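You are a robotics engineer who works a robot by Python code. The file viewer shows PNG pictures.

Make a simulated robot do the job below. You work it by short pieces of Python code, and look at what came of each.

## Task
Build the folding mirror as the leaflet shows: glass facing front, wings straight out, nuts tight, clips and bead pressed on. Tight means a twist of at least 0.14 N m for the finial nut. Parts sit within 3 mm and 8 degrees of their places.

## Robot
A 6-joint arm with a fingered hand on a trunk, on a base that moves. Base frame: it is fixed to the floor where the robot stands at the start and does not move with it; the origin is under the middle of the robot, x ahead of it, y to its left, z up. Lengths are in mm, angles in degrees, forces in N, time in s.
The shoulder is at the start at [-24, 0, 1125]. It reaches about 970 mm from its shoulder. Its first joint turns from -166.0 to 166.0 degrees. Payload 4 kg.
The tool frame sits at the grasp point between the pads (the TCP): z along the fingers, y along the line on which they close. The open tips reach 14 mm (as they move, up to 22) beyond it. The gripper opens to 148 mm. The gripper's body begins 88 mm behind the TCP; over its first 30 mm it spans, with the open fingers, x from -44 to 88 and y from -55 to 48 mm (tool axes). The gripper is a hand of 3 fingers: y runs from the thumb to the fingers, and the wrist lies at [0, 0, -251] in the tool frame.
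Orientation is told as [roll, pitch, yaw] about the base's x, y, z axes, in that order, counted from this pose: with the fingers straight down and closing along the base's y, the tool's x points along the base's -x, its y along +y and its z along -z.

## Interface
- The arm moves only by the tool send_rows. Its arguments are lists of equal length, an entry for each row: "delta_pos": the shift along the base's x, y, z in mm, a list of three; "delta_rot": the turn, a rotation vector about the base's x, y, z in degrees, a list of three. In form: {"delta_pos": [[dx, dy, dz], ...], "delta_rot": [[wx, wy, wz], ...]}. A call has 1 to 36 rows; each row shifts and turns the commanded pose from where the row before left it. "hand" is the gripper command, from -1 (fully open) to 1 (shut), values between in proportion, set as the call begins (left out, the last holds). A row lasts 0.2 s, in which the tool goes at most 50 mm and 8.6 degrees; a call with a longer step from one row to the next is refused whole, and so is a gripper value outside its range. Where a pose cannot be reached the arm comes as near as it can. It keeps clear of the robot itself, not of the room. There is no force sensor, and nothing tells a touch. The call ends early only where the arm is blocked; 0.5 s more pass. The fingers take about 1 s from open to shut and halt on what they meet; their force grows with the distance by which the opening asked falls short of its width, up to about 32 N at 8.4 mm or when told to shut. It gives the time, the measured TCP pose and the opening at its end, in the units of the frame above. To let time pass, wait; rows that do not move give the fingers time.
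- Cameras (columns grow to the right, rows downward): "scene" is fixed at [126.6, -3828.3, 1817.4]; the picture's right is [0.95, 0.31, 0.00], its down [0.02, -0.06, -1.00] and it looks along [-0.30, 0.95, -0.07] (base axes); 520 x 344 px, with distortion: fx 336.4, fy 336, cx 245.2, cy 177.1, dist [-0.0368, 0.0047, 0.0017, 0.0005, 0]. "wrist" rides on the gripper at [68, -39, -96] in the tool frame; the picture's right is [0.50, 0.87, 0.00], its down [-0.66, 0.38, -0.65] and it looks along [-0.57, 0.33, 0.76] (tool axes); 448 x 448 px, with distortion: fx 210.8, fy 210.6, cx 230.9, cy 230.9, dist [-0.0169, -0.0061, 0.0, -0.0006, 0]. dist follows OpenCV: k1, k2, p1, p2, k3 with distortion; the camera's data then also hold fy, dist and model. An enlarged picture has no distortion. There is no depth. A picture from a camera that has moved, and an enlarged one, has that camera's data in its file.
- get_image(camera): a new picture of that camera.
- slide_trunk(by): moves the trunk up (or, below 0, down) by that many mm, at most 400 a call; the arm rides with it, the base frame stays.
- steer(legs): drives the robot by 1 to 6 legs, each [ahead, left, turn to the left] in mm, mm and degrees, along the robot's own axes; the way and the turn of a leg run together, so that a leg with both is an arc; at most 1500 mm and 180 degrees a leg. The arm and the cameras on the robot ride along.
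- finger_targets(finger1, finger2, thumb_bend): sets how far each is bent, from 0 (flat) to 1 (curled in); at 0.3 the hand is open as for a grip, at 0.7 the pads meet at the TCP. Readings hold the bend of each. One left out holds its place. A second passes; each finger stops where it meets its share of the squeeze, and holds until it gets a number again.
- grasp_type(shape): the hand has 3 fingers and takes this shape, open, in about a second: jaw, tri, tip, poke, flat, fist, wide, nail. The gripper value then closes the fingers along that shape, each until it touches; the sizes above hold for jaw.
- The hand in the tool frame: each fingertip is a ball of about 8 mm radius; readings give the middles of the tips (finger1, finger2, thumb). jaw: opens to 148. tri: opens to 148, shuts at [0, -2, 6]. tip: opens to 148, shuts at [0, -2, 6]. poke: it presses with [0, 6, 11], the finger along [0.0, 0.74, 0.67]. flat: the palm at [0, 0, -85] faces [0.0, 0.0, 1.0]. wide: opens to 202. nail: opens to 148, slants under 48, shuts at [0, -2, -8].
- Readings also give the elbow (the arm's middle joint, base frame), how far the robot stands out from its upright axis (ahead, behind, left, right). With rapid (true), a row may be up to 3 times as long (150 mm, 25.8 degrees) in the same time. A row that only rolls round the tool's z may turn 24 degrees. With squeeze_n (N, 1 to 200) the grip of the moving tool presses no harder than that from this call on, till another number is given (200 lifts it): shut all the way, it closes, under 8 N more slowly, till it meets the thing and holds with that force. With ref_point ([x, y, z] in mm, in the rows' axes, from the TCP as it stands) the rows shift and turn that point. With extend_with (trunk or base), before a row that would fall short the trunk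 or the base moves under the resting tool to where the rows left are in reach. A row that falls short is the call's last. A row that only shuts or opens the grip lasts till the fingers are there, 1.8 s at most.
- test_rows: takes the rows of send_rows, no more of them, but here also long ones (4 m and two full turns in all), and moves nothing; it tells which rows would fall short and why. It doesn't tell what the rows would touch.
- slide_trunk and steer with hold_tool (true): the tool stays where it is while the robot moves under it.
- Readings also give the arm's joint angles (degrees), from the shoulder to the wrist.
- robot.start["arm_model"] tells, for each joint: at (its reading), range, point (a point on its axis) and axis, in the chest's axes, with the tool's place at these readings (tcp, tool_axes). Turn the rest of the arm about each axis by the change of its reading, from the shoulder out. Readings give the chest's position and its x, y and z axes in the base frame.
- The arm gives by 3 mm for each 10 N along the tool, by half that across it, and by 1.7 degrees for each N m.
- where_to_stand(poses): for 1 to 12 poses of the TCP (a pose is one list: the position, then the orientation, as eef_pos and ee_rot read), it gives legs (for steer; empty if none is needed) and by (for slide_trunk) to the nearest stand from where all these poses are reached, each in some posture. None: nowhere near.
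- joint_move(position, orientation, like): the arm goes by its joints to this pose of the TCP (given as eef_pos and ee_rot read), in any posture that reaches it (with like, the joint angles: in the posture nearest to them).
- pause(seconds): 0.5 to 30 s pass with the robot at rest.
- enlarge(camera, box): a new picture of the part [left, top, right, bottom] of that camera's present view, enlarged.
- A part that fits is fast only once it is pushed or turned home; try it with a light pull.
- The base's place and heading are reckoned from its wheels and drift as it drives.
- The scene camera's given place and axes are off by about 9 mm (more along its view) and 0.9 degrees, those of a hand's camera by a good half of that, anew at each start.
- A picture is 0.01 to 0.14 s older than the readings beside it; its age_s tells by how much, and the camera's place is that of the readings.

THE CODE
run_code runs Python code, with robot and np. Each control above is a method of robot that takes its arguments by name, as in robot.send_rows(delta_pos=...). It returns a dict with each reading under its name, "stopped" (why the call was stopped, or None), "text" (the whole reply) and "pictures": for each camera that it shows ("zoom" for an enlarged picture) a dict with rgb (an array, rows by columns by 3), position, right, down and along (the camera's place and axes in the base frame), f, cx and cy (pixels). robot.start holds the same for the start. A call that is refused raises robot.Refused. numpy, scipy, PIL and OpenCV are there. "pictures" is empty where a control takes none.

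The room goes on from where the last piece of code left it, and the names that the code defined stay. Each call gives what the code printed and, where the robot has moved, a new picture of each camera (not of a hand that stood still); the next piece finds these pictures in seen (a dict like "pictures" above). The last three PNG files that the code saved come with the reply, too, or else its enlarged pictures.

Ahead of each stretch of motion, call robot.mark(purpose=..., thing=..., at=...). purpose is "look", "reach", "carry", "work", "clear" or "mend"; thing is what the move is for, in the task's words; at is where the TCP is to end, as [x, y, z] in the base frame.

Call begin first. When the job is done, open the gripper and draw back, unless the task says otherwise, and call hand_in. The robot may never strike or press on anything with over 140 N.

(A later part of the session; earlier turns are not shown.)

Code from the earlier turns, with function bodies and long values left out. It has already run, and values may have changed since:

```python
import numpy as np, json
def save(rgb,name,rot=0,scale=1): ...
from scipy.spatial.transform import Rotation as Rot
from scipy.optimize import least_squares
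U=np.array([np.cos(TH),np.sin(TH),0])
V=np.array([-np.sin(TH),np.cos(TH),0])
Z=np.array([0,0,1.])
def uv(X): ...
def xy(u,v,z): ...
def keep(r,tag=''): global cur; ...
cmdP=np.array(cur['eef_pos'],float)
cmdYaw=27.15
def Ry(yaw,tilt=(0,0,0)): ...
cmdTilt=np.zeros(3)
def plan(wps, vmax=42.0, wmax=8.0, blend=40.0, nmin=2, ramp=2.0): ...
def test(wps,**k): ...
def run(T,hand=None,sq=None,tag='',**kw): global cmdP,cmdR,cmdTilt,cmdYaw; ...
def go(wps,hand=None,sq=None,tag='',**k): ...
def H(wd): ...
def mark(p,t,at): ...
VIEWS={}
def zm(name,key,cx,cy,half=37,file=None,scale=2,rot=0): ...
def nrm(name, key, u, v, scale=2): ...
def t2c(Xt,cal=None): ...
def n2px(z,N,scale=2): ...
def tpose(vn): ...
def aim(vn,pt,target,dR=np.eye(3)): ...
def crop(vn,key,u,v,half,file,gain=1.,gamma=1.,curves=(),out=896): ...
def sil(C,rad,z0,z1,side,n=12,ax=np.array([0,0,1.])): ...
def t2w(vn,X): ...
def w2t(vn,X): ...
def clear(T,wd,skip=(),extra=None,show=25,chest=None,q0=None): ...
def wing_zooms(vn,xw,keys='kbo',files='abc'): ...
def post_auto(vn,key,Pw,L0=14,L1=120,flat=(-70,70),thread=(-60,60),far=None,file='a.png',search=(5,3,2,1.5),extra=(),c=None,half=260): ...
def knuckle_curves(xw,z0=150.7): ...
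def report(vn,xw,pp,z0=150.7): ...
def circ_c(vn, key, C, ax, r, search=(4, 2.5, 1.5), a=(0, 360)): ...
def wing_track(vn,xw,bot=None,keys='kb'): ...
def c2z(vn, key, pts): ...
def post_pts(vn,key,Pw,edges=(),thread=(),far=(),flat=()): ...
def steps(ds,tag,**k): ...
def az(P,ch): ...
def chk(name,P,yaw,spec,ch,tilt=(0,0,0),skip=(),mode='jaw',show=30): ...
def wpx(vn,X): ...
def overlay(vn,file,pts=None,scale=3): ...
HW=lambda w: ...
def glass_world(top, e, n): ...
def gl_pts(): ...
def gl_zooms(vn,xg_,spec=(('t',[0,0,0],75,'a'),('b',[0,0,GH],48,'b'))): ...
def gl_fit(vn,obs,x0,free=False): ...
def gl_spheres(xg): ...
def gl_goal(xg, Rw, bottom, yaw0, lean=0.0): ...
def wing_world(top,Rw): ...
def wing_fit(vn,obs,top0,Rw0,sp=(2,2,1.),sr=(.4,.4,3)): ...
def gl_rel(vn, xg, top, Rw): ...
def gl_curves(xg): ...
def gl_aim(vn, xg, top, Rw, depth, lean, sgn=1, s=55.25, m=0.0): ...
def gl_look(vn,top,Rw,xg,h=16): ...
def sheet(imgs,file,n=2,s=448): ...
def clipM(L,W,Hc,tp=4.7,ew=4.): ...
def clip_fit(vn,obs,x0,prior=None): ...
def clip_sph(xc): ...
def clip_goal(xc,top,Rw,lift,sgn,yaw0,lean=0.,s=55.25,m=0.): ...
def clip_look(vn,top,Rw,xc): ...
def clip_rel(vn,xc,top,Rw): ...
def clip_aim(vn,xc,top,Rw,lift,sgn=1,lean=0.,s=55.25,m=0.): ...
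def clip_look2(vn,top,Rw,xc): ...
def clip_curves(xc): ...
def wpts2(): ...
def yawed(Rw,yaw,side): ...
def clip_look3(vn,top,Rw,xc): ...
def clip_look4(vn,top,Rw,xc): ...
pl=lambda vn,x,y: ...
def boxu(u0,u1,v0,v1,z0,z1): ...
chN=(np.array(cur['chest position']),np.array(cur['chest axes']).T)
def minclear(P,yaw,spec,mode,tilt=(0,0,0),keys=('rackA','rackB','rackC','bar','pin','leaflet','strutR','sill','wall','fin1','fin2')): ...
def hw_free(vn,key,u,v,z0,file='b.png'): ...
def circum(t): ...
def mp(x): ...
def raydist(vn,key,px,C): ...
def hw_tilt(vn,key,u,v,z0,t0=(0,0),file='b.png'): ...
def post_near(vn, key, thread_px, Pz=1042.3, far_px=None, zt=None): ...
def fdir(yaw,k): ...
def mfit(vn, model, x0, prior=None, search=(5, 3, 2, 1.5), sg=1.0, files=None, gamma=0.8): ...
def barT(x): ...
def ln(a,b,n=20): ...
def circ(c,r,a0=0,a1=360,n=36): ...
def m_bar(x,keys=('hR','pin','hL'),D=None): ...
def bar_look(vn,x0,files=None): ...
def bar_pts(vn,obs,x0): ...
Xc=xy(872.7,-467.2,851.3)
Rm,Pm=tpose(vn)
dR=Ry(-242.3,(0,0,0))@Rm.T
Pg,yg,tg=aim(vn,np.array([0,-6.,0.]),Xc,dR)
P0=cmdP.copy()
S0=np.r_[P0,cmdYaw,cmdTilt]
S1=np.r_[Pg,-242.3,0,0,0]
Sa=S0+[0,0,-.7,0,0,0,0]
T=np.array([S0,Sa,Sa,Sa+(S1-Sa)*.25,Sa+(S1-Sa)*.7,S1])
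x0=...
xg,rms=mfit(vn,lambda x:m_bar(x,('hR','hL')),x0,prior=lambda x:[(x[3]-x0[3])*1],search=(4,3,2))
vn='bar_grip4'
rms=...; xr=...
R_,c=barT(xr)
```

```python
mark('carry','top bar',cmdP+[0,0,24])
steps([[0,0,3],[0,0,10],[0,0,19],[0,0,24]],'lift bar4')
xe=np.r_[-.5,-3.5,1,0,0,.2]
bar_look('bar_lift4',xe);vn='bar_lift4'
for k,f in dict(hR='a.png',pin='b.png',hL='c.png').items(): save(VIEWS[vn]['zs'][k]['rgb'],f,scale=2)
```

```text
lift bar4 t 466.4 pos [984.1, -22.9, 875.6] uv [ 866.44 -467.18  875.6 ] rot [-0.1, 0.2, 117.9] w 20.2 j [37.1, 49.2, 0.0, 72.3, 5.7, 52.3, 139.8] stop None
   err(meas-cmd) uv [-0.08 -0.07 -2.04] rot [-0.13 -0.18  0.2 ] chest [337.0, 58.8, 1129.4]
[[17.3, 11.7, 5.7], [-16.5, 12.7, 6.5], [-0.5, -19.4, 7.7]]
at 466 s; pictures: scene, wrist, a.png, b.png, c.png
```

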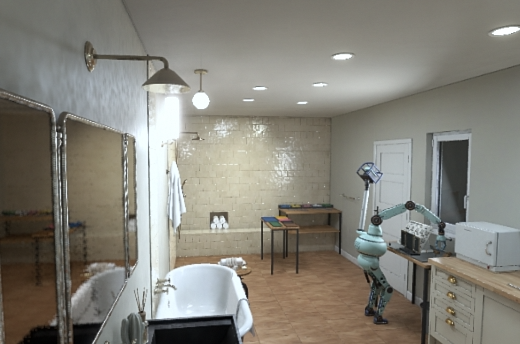

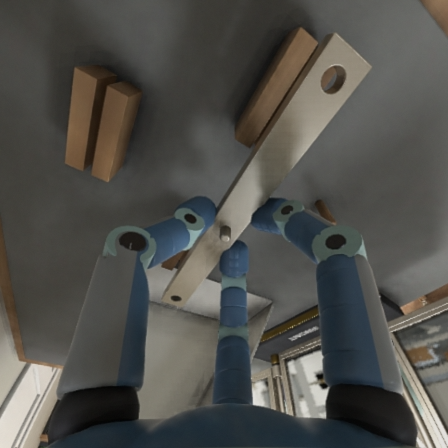

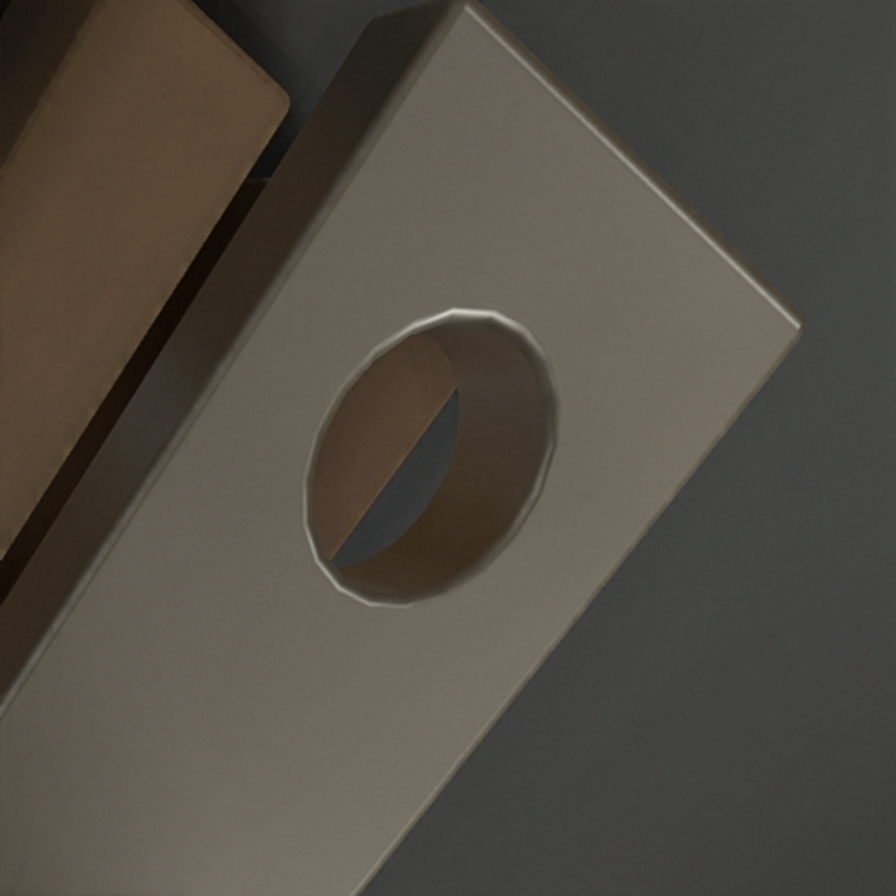

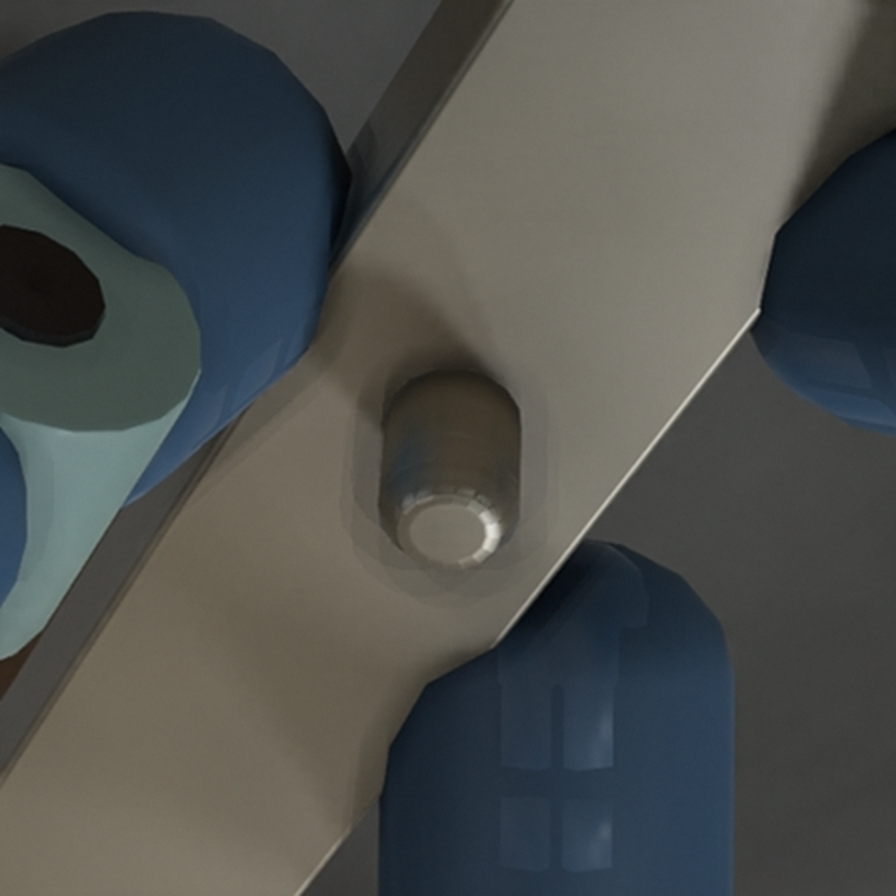

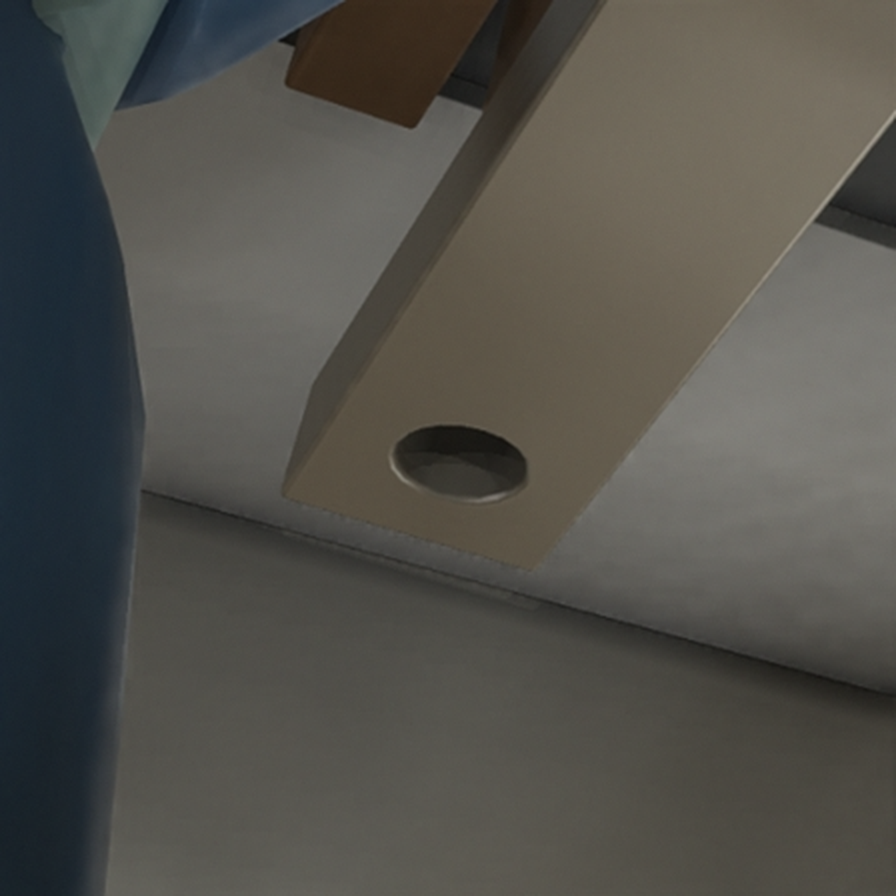

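```python
x0=bar_pts(vn,dict(hR=('hR',432,458),cR2=('hR',804,327),hL=('hL',459,464),cL1=('hL',282,495),cL2=('hL',537,570),pin=('pin',450,531)),xe)
xg,rms=mfit(vn,lambda x:m_bar(x,('hR','hL')),x0,prior=lambda x:[(x[3]-x0[3])*1],search=(4,3,2));print(xg,rms,uv(t2w(vn,xg[:3])))
R_,c=barT(xg)
for tp in cur['fingertips']: print('tip in bar frame',R_.T@(np.array(tp)-c))
PR_=xy(607.2,-401.2,1042.2);PL_=xy(630.0,-226.5,1042.2);dd=PL_-PR_;ang=np.degrees(np.arctan2(dd[1],dd[0]));print(ang,np.linalg.norm(dd))
Rd=Ry(ang-360,(0,0,0));Rm,Pm=tpose(vn);dR=Rd@(Rm@R_).T
Pt,yt,tt=aim(vn,R_@np.array([0,0,10.3])+c,(PR_+PL_)/2+[0,0,14],dR);print(uv(Pt),yt,tt)
P0=cmdP.copy()
wps=[(P0+[0,0,90]-U*10,None),(xy(760,-410,1100),yt,tt),(Pt+[0,0,25]+U*10,yt,tt),(Pt,yt,tt)]
T=plan(wps,vmax=36,blend=60,ramp=3)
ex=np.array([np.r_[R_@np.array([s,0,5])+c,11] for s in np.linspace(-90,90,13)])
clear(T,28,chest=chN,q0=cur['joint angles'],show=40,extra=ex,skip=('bar','pin'));test(wps,vmax=36,blend=60,ramp=3)
```

```text
pts [-0.31 -3.34  0.74 -1.85 -0.56 -0.01] res [ 0.2 -1.7 -0.3  1.2  0.8 -0.2 -0.3 -0.7 -0.4  0.5  0.1  0.9]
[-0.5  -3.49  0.28 -1.66 -0.43 -0.03] 0.43494657172449236 [ 869.97 -466.86  875.57]
tip in bar frame [17.83 15.04  5.72]
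tip in bar frame [-15.96  16.     6.81]
tip in bar frame [  0.06 -16.11   6.96]
109.56438580496284 176.1815257057334
[ 615.11 -313.59 1068.48] -250.6339031000615 [ 0.31 -1.5   0.  ]
clearance {'leaflet': (0.9, 6.0, 'held'), 'postR': (7.9, 16.0, 'held'), 'postL': (8.6, 16.0, 'held'), 'rackB': (19.7, 0.0, 'held'), 'rackA': (20.7, 0.0, 'held'), 'glass': (31.6, 16.0, 'held'), 'wR': (33.8, 16.0, 'held'), 'wL': (34.4, 16.0, 'held'), 'fin1': (37.6, 0.0, 'held')} rows 16 | q min [ 37.  -7.   0.  72.   6.  51. 140.] max [ 44.  49.   0. 129.   8.  62. 144.]
16 rows: every row is in reach
fingertips at the last pose, as now bent (base frame): [[685.0, -21.0, 1060.0], [674.0, 11.0, 1060.0], [709.0, 6.0, 1059.0]]
at 466 s; pictures: scene, wrist
```

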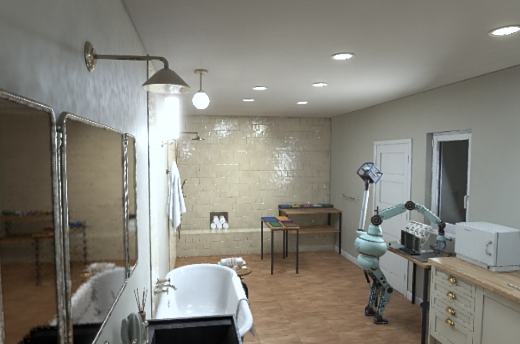

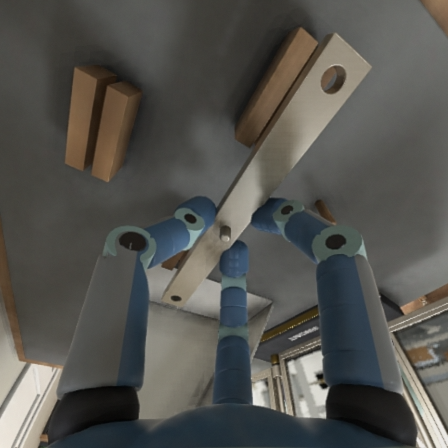

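```python
wps=[(xy(845,-485,960),None),(xy(750,-465,1090),yt,tt),(Pt+[0,0,28]+U*12-V*14,yt,tt),(Pt,yt,tt)]
T=plan(wps,vmax=36,blend=60,ramp=3)
clear(T,28,chest=chN,q0=cur['joint angles'],show=45,extra=ex,skip=('bar','pin'))
```

```text
clearance {'postR': (7.9, 16.0, 'held'), 'postL': (8.6, 16.0, 'held'), 'rackB': (19.7, 0.0, 'held'), 'rackA': (20.7, 0.0, 'held'), 'leaflet': (30.5, 5.5, 'held'), 'glass': (31.6, 16.0, 'held'), 'wR': (33.8, 16.0, 'held'), 'wL': (34.4, 16.0, 'held'), 'fin1': (37.6, 0.0, 'held'), 'frame': (43.0, 16.0, 'held')} rows 16 | q min [ 37.  -6.   0.  72.   6.  51. 138.] max [ 46.  49.   0. 129.   8.  63. 140.]
at 466 s; pictures: none, as the robot has not moved
```

```python
mark('carry','top bar',Pt)
run(T,tag='bar posts')
bar_look('bar_post',xg);vn='bar_post'
q=wpx(vn,PL_+[0,0,-8])[0][0];print(q);zm(vn,'pL',q[0],q[1],37,'b.png')
for k,f in dict(hR='a.png',hL='c.png').items(): save(VIEWS[vn]['zs'][k]['rgb'],f,scale=2)
```

```text
bar posts t 469.9 pos [690.6, -0.8, 1066.6] uv [ 614.97 -314.24 1066.6 ] rot [-1.5, 0.4, 109.7] w 19.6 j [44.5, -6.4, 0.0, 128.9, 7.6, 50.9, 139.4] stop None
   err(meas-cmd) uv [-0.14 -0.65 -1.88] rot [-0.19 -0.05  0.34] chest [336.8, 58.8, 1129.4]
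[[15.7, 11.8, 5.6], [-16.3, 12.3, 6.0], [-0.5, -19.4, 7.7]]
[182.06 269.03]
at 470 s; pictures: scene, wrist, b.png, a.png, c.png
```

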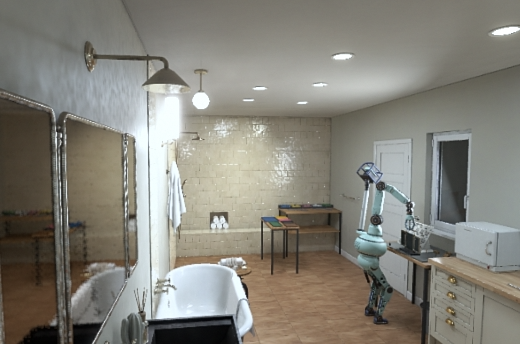

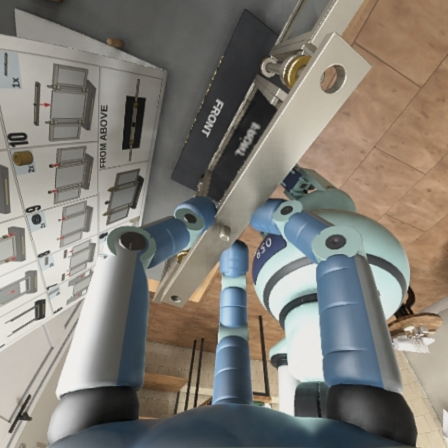

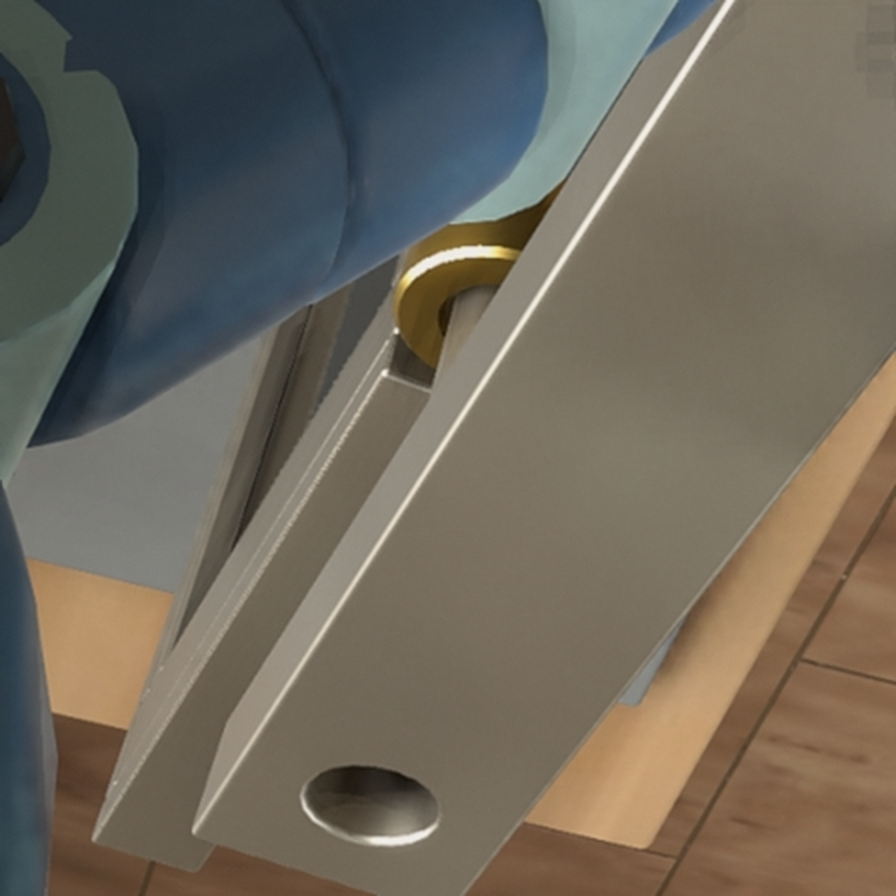

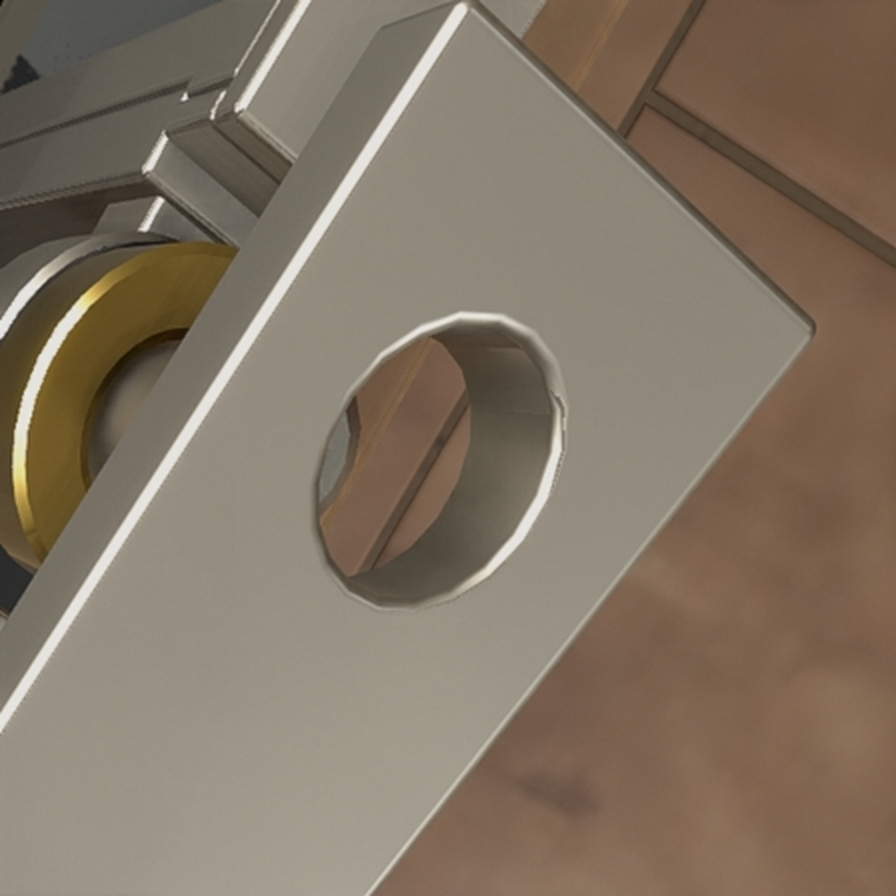

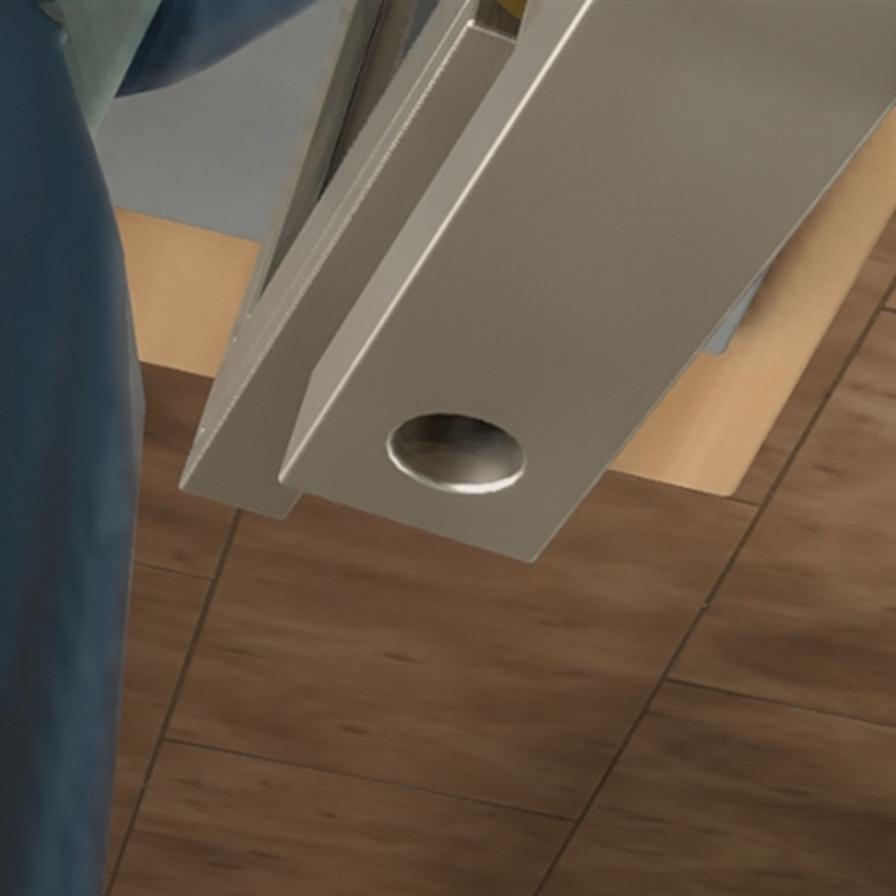

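```python
x0=bar_pts(vn,dict(hR=('hR',439,461),cR2=('hR',817,330),hL=('hL',456,453),cL1=('hL',278,483),cL2=('hL',534,562)),xg)
xb,rms=mfit(vn,lambda x:m_bar(x,('hR','hL')),x0,prior=lambda x:[(x[3]-xg[3])*2],search=(4,3,2));print(xb,rms,uv(t2w(vn,xb[:3])))
zm(vn,'sR',298,74,37,None)
def mirT(vn,x):
    up=tpose(vn)[0].T@Z;ez=-up;ex=np.array([np.cos(np.radians(x[3])),np.sin(np.radians(x[3])),0]);ex-=ez*(ex@ez);ex/=np.linalg.norm(ex)
    return np.c_[ex,np.cross(ez,ex),ez],np.array(x[:3])     # origin: midway between post tips; z down
def m_mir(vn,x,aR=(185,335),aL=(255,345),tip=None):
    R_,c=mirT(vn,x);h=22.5
    M=dict(sR=[circ([88,0,h+.1],8.45,*aR,24),circ([88,0,h+.2],4.75,aR[0]+35,aR[1]-25,14)],pL=[circ([-88,0,h+.1],8.45,*aL,16),circ([-88,0,h+.2],4.75,aL[0]+20,aL[1],10)])
    if tip: M['hR']=[circ([88,0,0],2.8,*tip,12)]
    return {k:[q@R_.T+c for q in v] for k,v in M.items()}
c0=w2t(vn,(PR_+PL_)/2);d=w2t(vn,PR_)-w2t(vn,PL_);xm0=np.r_[c0,np.degrees(np.arctan2(d[1],d[0]))];print(xm0)
M=m_mir(vn,xm0,tip=(0,360))
crop(vn,'sR',448,448,448,'a.png',gamma=.8,curves=[(t2c(q),'lime') for q in M['sR']+M['hR']])
crop(vn,'pL',460,330,150,'b.png',gamma=.8,curves=[(t2c(q),'lime') for q in M['pL']])
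```

```text
pts [-0.46 -3.83 -0.05 -2.19 -0.16 -0.19] res [-0.2 -0.4  0.1  0.3  0.4  0.5  0.1 -0.1 -0.5 -0.4]
[-0.32 -3.65  0.28 -2.76 -0.58 -0.03] 0.46098062304822196 [ 618.27 -313.94 1066.75]
[-0.63 -3.31 24.83  0.13]
at 470 s; pictures: a.png, b.png
```

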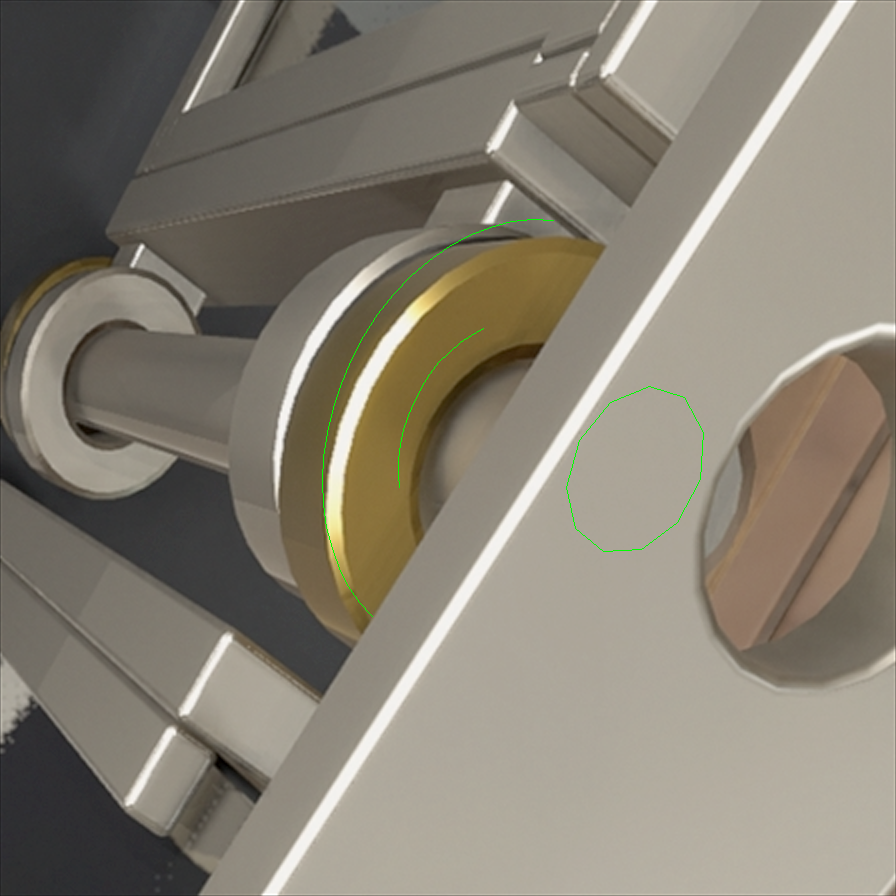

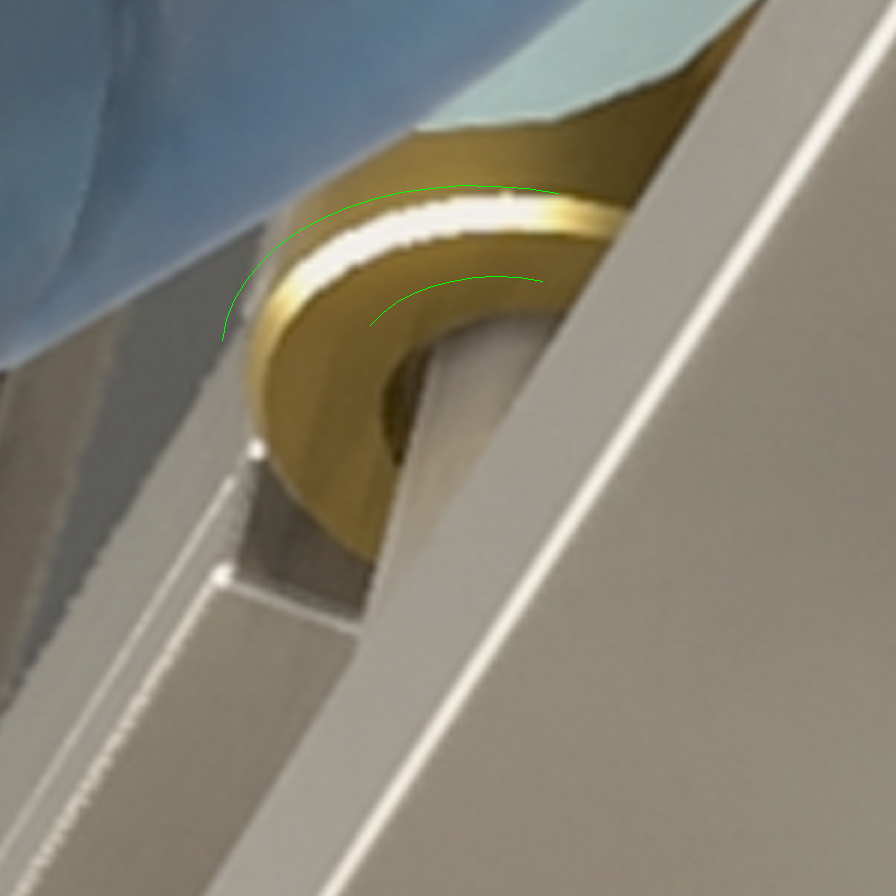

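```python
from scipy.spatial import cKDTree
def curve_fit_pts(vn,obs,model,x0,prior=None):
    # obs: list of (name,key,[(u,v)..],w) ; model(x)->dict name->dense 3D curve
    O=[(n,np.array([nrm(vn,k,*p) for p in ps]),w) for n,k,ps,w in obs]
    def f(x):
        M=model(x);e=[]
        for n,ps,w in O:
            c=t2c(M[n]);a=c[:-1];b=c[1:];ab=b-a
            for p in ps:
                t=np.clip(((p-a)*ab).sum(1)/(ab*ab).sum(1),0,1);dv=p-(a+ab*t[:,None]);j=np.linalg.norm(dv,axis=1).argmin()
                e.append(w*1250*(ab[j,0]*dv[j,1]-ab[j,1]*dv[j,0])/np.linalg.norm(ab[j]))
        return np.r_[e,prior(x) if prior else []]
    s=least_squares(f,x0,loss='soft_l1');print('fit',s.x,'res',s.fun.round(1));return s.x
def mm(vn):
    def m(x):
        R_,c=mirT(vn,x);h=22.5;T_=lambda q:q@R_.T+c;ax=R_[:,2]
        return dict(oR=T_(circ([88,0,h],8.4,0,360,90)),iR=T_(circ([88,0,h],5.05,0,360,90)),tR=T_(circ([88,0,0],2.8,0,360,90)),
                    oL=T_(circ([-88,0,h],8.4,0,360,90)),iL=T_(circ([-88,0,h],5.05,0,360,90)),
                    sL1=sil(T_(np.array([-88,0,0.])),3.97,0,24,1,5,ax),sL2=sil(T_(np.array([-88,0,0.])),3.97,0,24,-1,5,ax))
    return m
cz=lambda ps,cx,cy,half:[(cx+(u-448)*half/448,cy+(v-448)*half/448) for u,v in ps]
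m=mm(vn);print([n2px(VIEWS[vn]['zs']['pL'],t2c(m(xm0)[k]),2)[[0,-1]] for k in ('sL1','sL2')])
obs=[('iR','sR',[(412,500),(418,440),(445,390),(490,355),(535,343)],.6),('oR','sR',[(342,510),(350,440),(378,375),(420,315),(470,272)],.6),('tR','sR',[(741,440),(742,480),(733,525),(712,560)],1),
     ('oL','pL',cz([(265,390),(285,325),(330,280),(400,245),(470,233),(550,233),(610,240)],460,330,150),.6),('iL','pL',cz([(382,420),(395,375),(430,340),(480,315)],460,330,150),.6)]
for s_ in ('sL1','sL2'):
    xm=curve_fit_pts(vn,obs+[(s_,'pL',cz([(432,350),(400,470),(362,625)],460,330,150),1.5)],m,xm0+[-1,1,0,0],prior=lambda x:[(x[2]-xm0[2])*1.])
```

```text
[array([[482.51, 535.12],
       [533.91, 309.98]]), array([[380.86, 514.79],
       [441.35, 289.92]])]
fit [-1.01 -6.45 20.74  2.56] res [ -1.4  -2.5  -2.1   0.1   2.1  -1.1  -1.4  -0.4  -0.2  -0.   -3.8  -0.   -0.9  -2.   16.5   9.8   4.4  -1.3  -5.6 -10.2 -13.7   5.    1.1  -3.8  -9.1  -0.3
  -0.5   0.2  -4.1]
fit [-0.55 -1.96 23.73  0.21] res [-3.4 -3.7 -2.6  0.2  2.9 -3.5 -3.2 -1.7 -1.  -0.3 -2.6 -0.5 -2.9 -5.3  0.7  0.1 -0.1 -0.3 -0.1 -0.1 -0.3  0.5  0.3 -0.  -0.6 -0.2 -0.4  0.3 -1.1]
at 470 s; pictures: none, as the robot has not moved
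```

```python
def bar_off(vn,xb,xm):
    Rb,cb=barT(xb);Rq,cq=mirT(vn,xm);Rm,Pm=tpose(vn)
    for s in (88,-88): d=Rq.T@(cq+Rq@[s,0,0]-(cb+Rb@[s,0,10.3]));print('post - hole (along, across, gap)',s,d)
    return Rb,cb,Rq,cq,Rm,Pm
xb2=xb.copy();xb2[3]=-2.4
Rb,cb,Rq,cq,Rm,Pm=bar_off(vn,xb2,xm)
dR=(Rm@Rq)@(Rm@Rb).T;print(np.degrees(Rot.from_matrix(dR).as_rotvec()))
Pt,yt,tt=aim(vn,cb+Rb@[0,0,10.3],t2w(vn,cq)+[0,0,3.0],dR);print(uv(Pt),yt,tt,uv(cmdP),cmdYaw,cmdTilt)
go([(Pt+[0,0,3],yt,tt),(Pt,yt,tt)],tag='bar near',vmax=5,blend=3)
bar_look('bar_near',xb);vn='bar_near'
q=wpx(vn,PL_+[0,0,-12])[0][0];zm(vn,'pL',q[0],q[1],37,'b.png');zm(vn,'sR',303,74,37,'a.png')
save(VIEWS[vn]['zs']['hL']['rgb'],'c.png',scale=2)
```

```text
post - hole (along, across, gap) 88 [-0.02  1.27 12.93]
post - hole (along, across, gap) -88 [-0.03  0.53 13.45]
[ 0.14 -0.89 -0.24]
[ 614.06 -313.38 1058.24] -250.8760986044482 [ 0.44 -2.38  0.  ] [ 615.11 -313.59 1068.48] -250.6339031000615 [ 0.31 -1.5   0.  ]
bar near t 471.3 pos [689.0, -0.4, 1055.5] uv [ 613.72 -313.16 1055.5 ] rot [-2.5, 0.3, 109.1] w 19.7 j [44.9, -6.0, 0.0, 130.6, 8.8, 48.2, 138.6] stop None
   err(meas-cmd) uv [-0.34  0.22 -2.74] rot [ 0.1  -0.08 -0.02] chest [336.9, 58.8, 1129.4]
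[[15.7, 11.8, 5.6], [-16.3, 12.3, 6.0], [-0.5, -19.4, 7.7]]
at 471 s; pictures: scene, wrist, b.png, a.png, c.png
```

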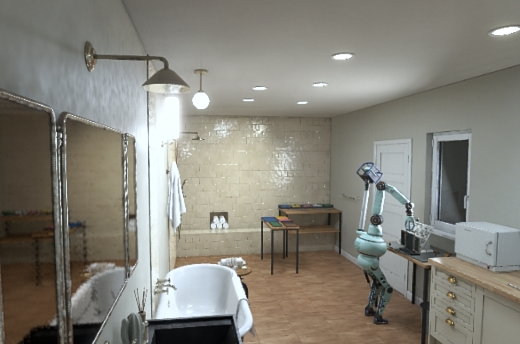

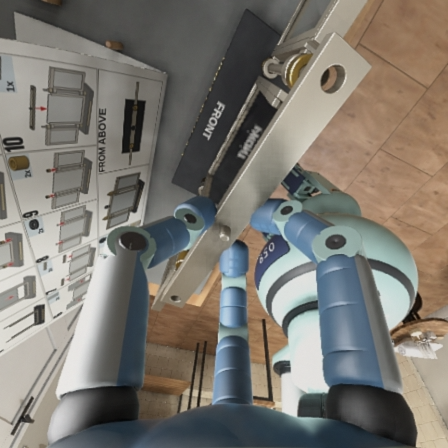

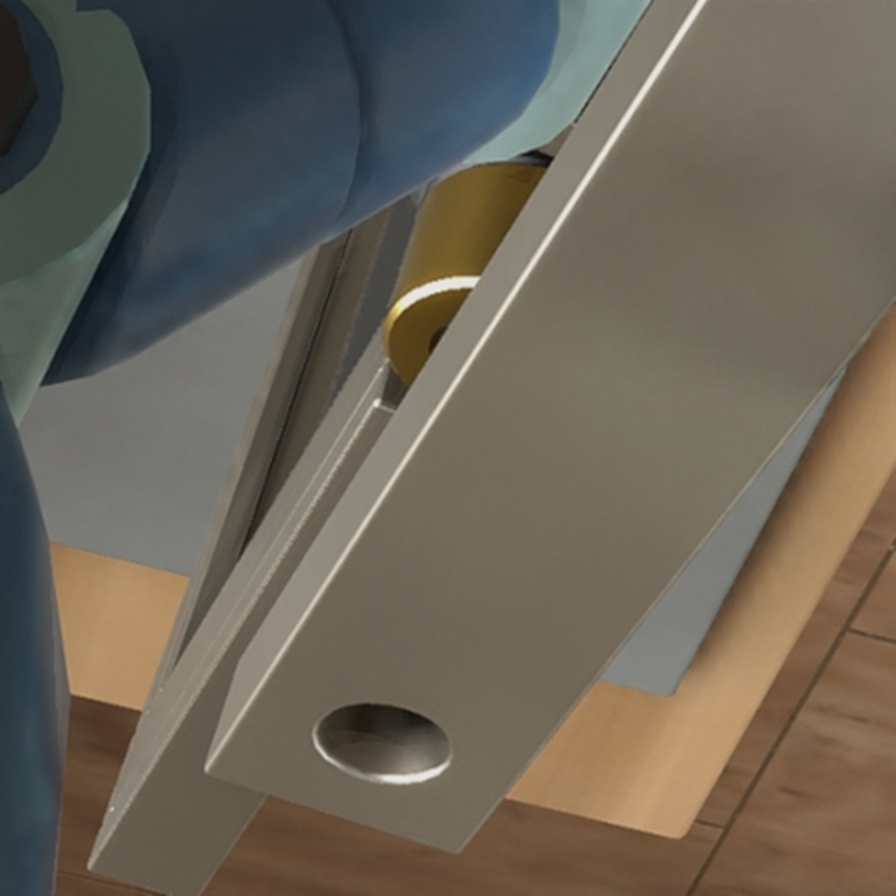

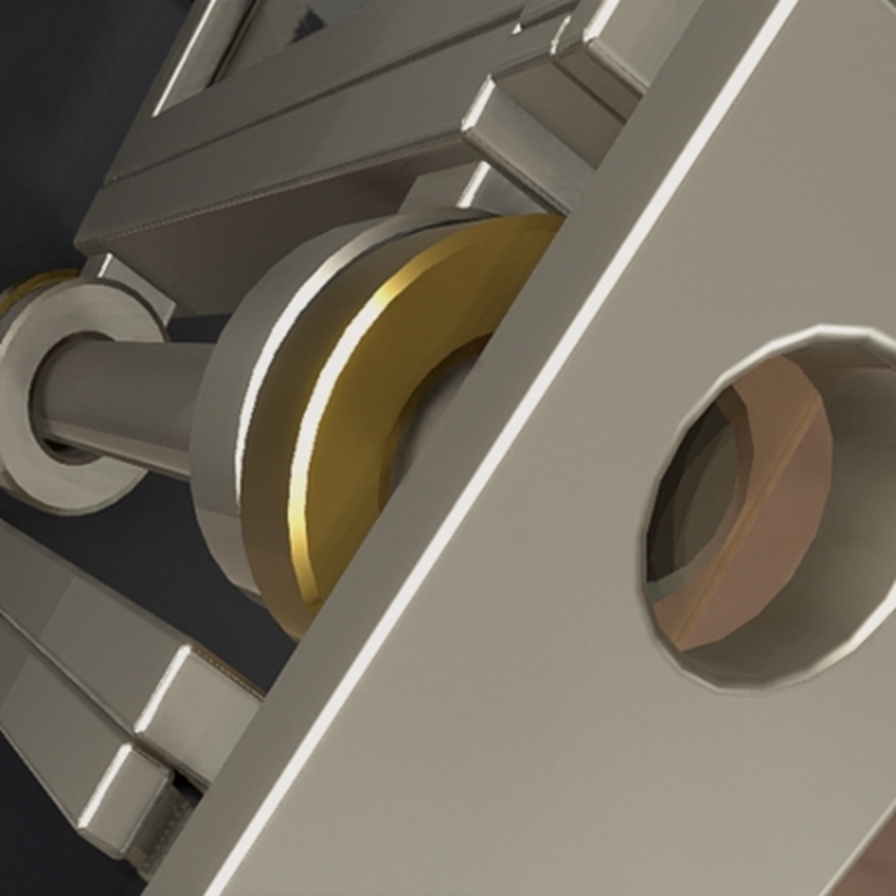

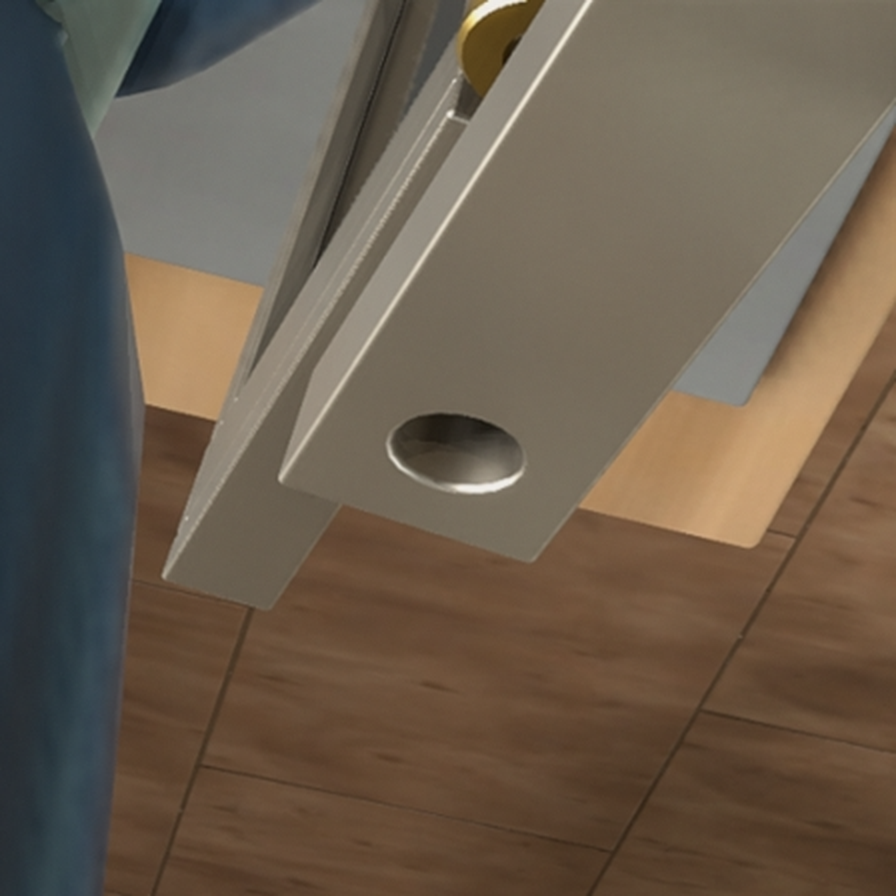

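```python
Rp,Pp=tpose('bar_post');Rn,Pn=tpose(vn)
xm1=np.r_[w2t(vn,t2w('bar_post',xm[:3])),0.0];print(xm1)
m=mm(vn)
obs=[('iR','sR',[(379,505),(386,445),(412,395),(450,355),(490,336)],.6),('oR','sR',[(305,500),(315,435),(345,365),(390,300),(440,258),(500,232)],.6),('tR','sR',[(724,400),(735,430),(735,485),(718,530),(688,565),(655,581)],1),
     ('oL','pL',[(392,345),(396,326),(410,309),(430,296),(455,289),(472,289)],.6),('iL','pL',[(429,352),(433,338),(444,327)],.4)]
xm2=curve_fit_pts(vn,obs,m,xm1,prior=lambda x:[(x[2]-xm1[2])*2.])
_=bar_off(vn,xb2,xm2)
Rb,cb=barT(xb2);M=m(xm2)
crop(vn,'sR',600,470,290,'a.png',gamma=.7,curves=[(t2c(M[k]),'lime') for k in ('oR','iR','tR')]+[(t2c(circ([88,0,z],4.8)@Rb.T+cb),'red') for z in (0.2,10.1)])
crop(vn,'pL',430,330,120,'b.png',gamma=.8,curves=[(t2c(M[k]),'lime') for k in ('oL','iL')])
```

```text
[ 0.19 -2.77 13.18  0.  ]
fit [-0.67 -3.04 13.43 -0.4 ] res [-4.  -3.4 -1.8 -0.3  1.9 -3.5 -3.  -1.7 -1.2 -0.3  1.2 -6.3 -2.   0.  -0.7 -1.7 -2.1  1.3  0.6  0.  -0.7 -1.1 -0.8  0.  -0.2 -0.4  0.5]
post - hole (along, across, gap) 88 [-0.23 -0.5   2.46]
post - hole (along, across, gap) -88 [-0.23  0.59  3.27]
at 471 s; pictures: a.png, b.png
```

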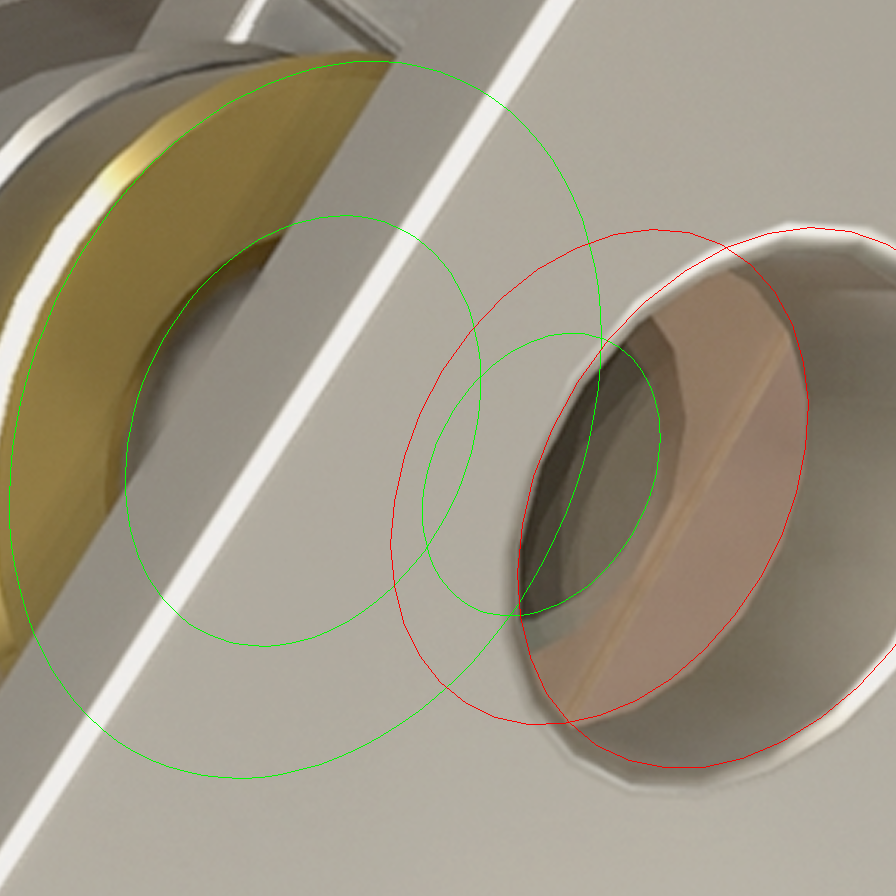

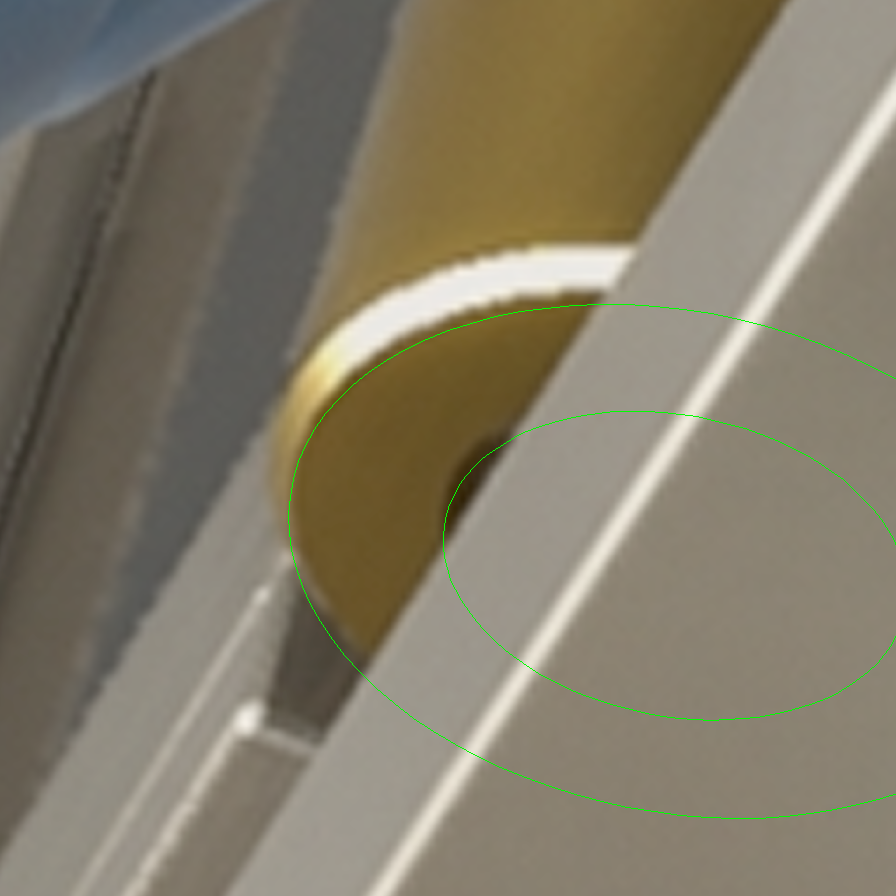

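```python
S0=np.r_[cmdP,cmdYaw,cmdTilt]
T=np.array([S0]+[S0+np.r_[0,0,dz,dy,0,0,0] for dz,dy in ((-2,.2),(-4.5,.3),(-7,.3))])
mark('carry','top bar',cmdP+[0,0,-25])
run(T,tag='bar in')
bar_look('bar_in',xb);vn='bar_in'
xr,rms=mfit(vn,lambda x:m_bar(x,('hR','hL')),xb,prior=lambda x:[(x[3]-xb[3])*1],search=(8,5,3,2),files=dict(hR='a.png',hL='c.png'));print(xr,xb,rms,uv(t2w(vn,xr[:3])))
```

```text
bar in t 472.4 pos [689.7, -0.1, 1048.4] uv [ 614.48 -313.21 1048.4 ] rot [-2.4, 0.3, 109.5] w 14.0 j [44.8, -5.2, 0.0, 131.2, 9.0, 46.8, 137.8] stop None
   err(meas-cmd) uv [ 0.42  0.17 -2.84] rot [0.08 0.02 0.08] chest [337.0, 58.8, 1129.4]
[[14.3, 9.5, 5.4], [-13.7, 10.7, 4.8], [0.8, -15.9, 7.4]]
[-0.5  -3.88  1.11 -8.15 -0.23  0.13] [-0.32 -3.65  0.28 -2.76 -0.58 -0.03] 0.7120026827997213 [ 617.83 -313.78 1048.1 ]
at 472 s; pictures: scene, wrist, a.png, c.png
```

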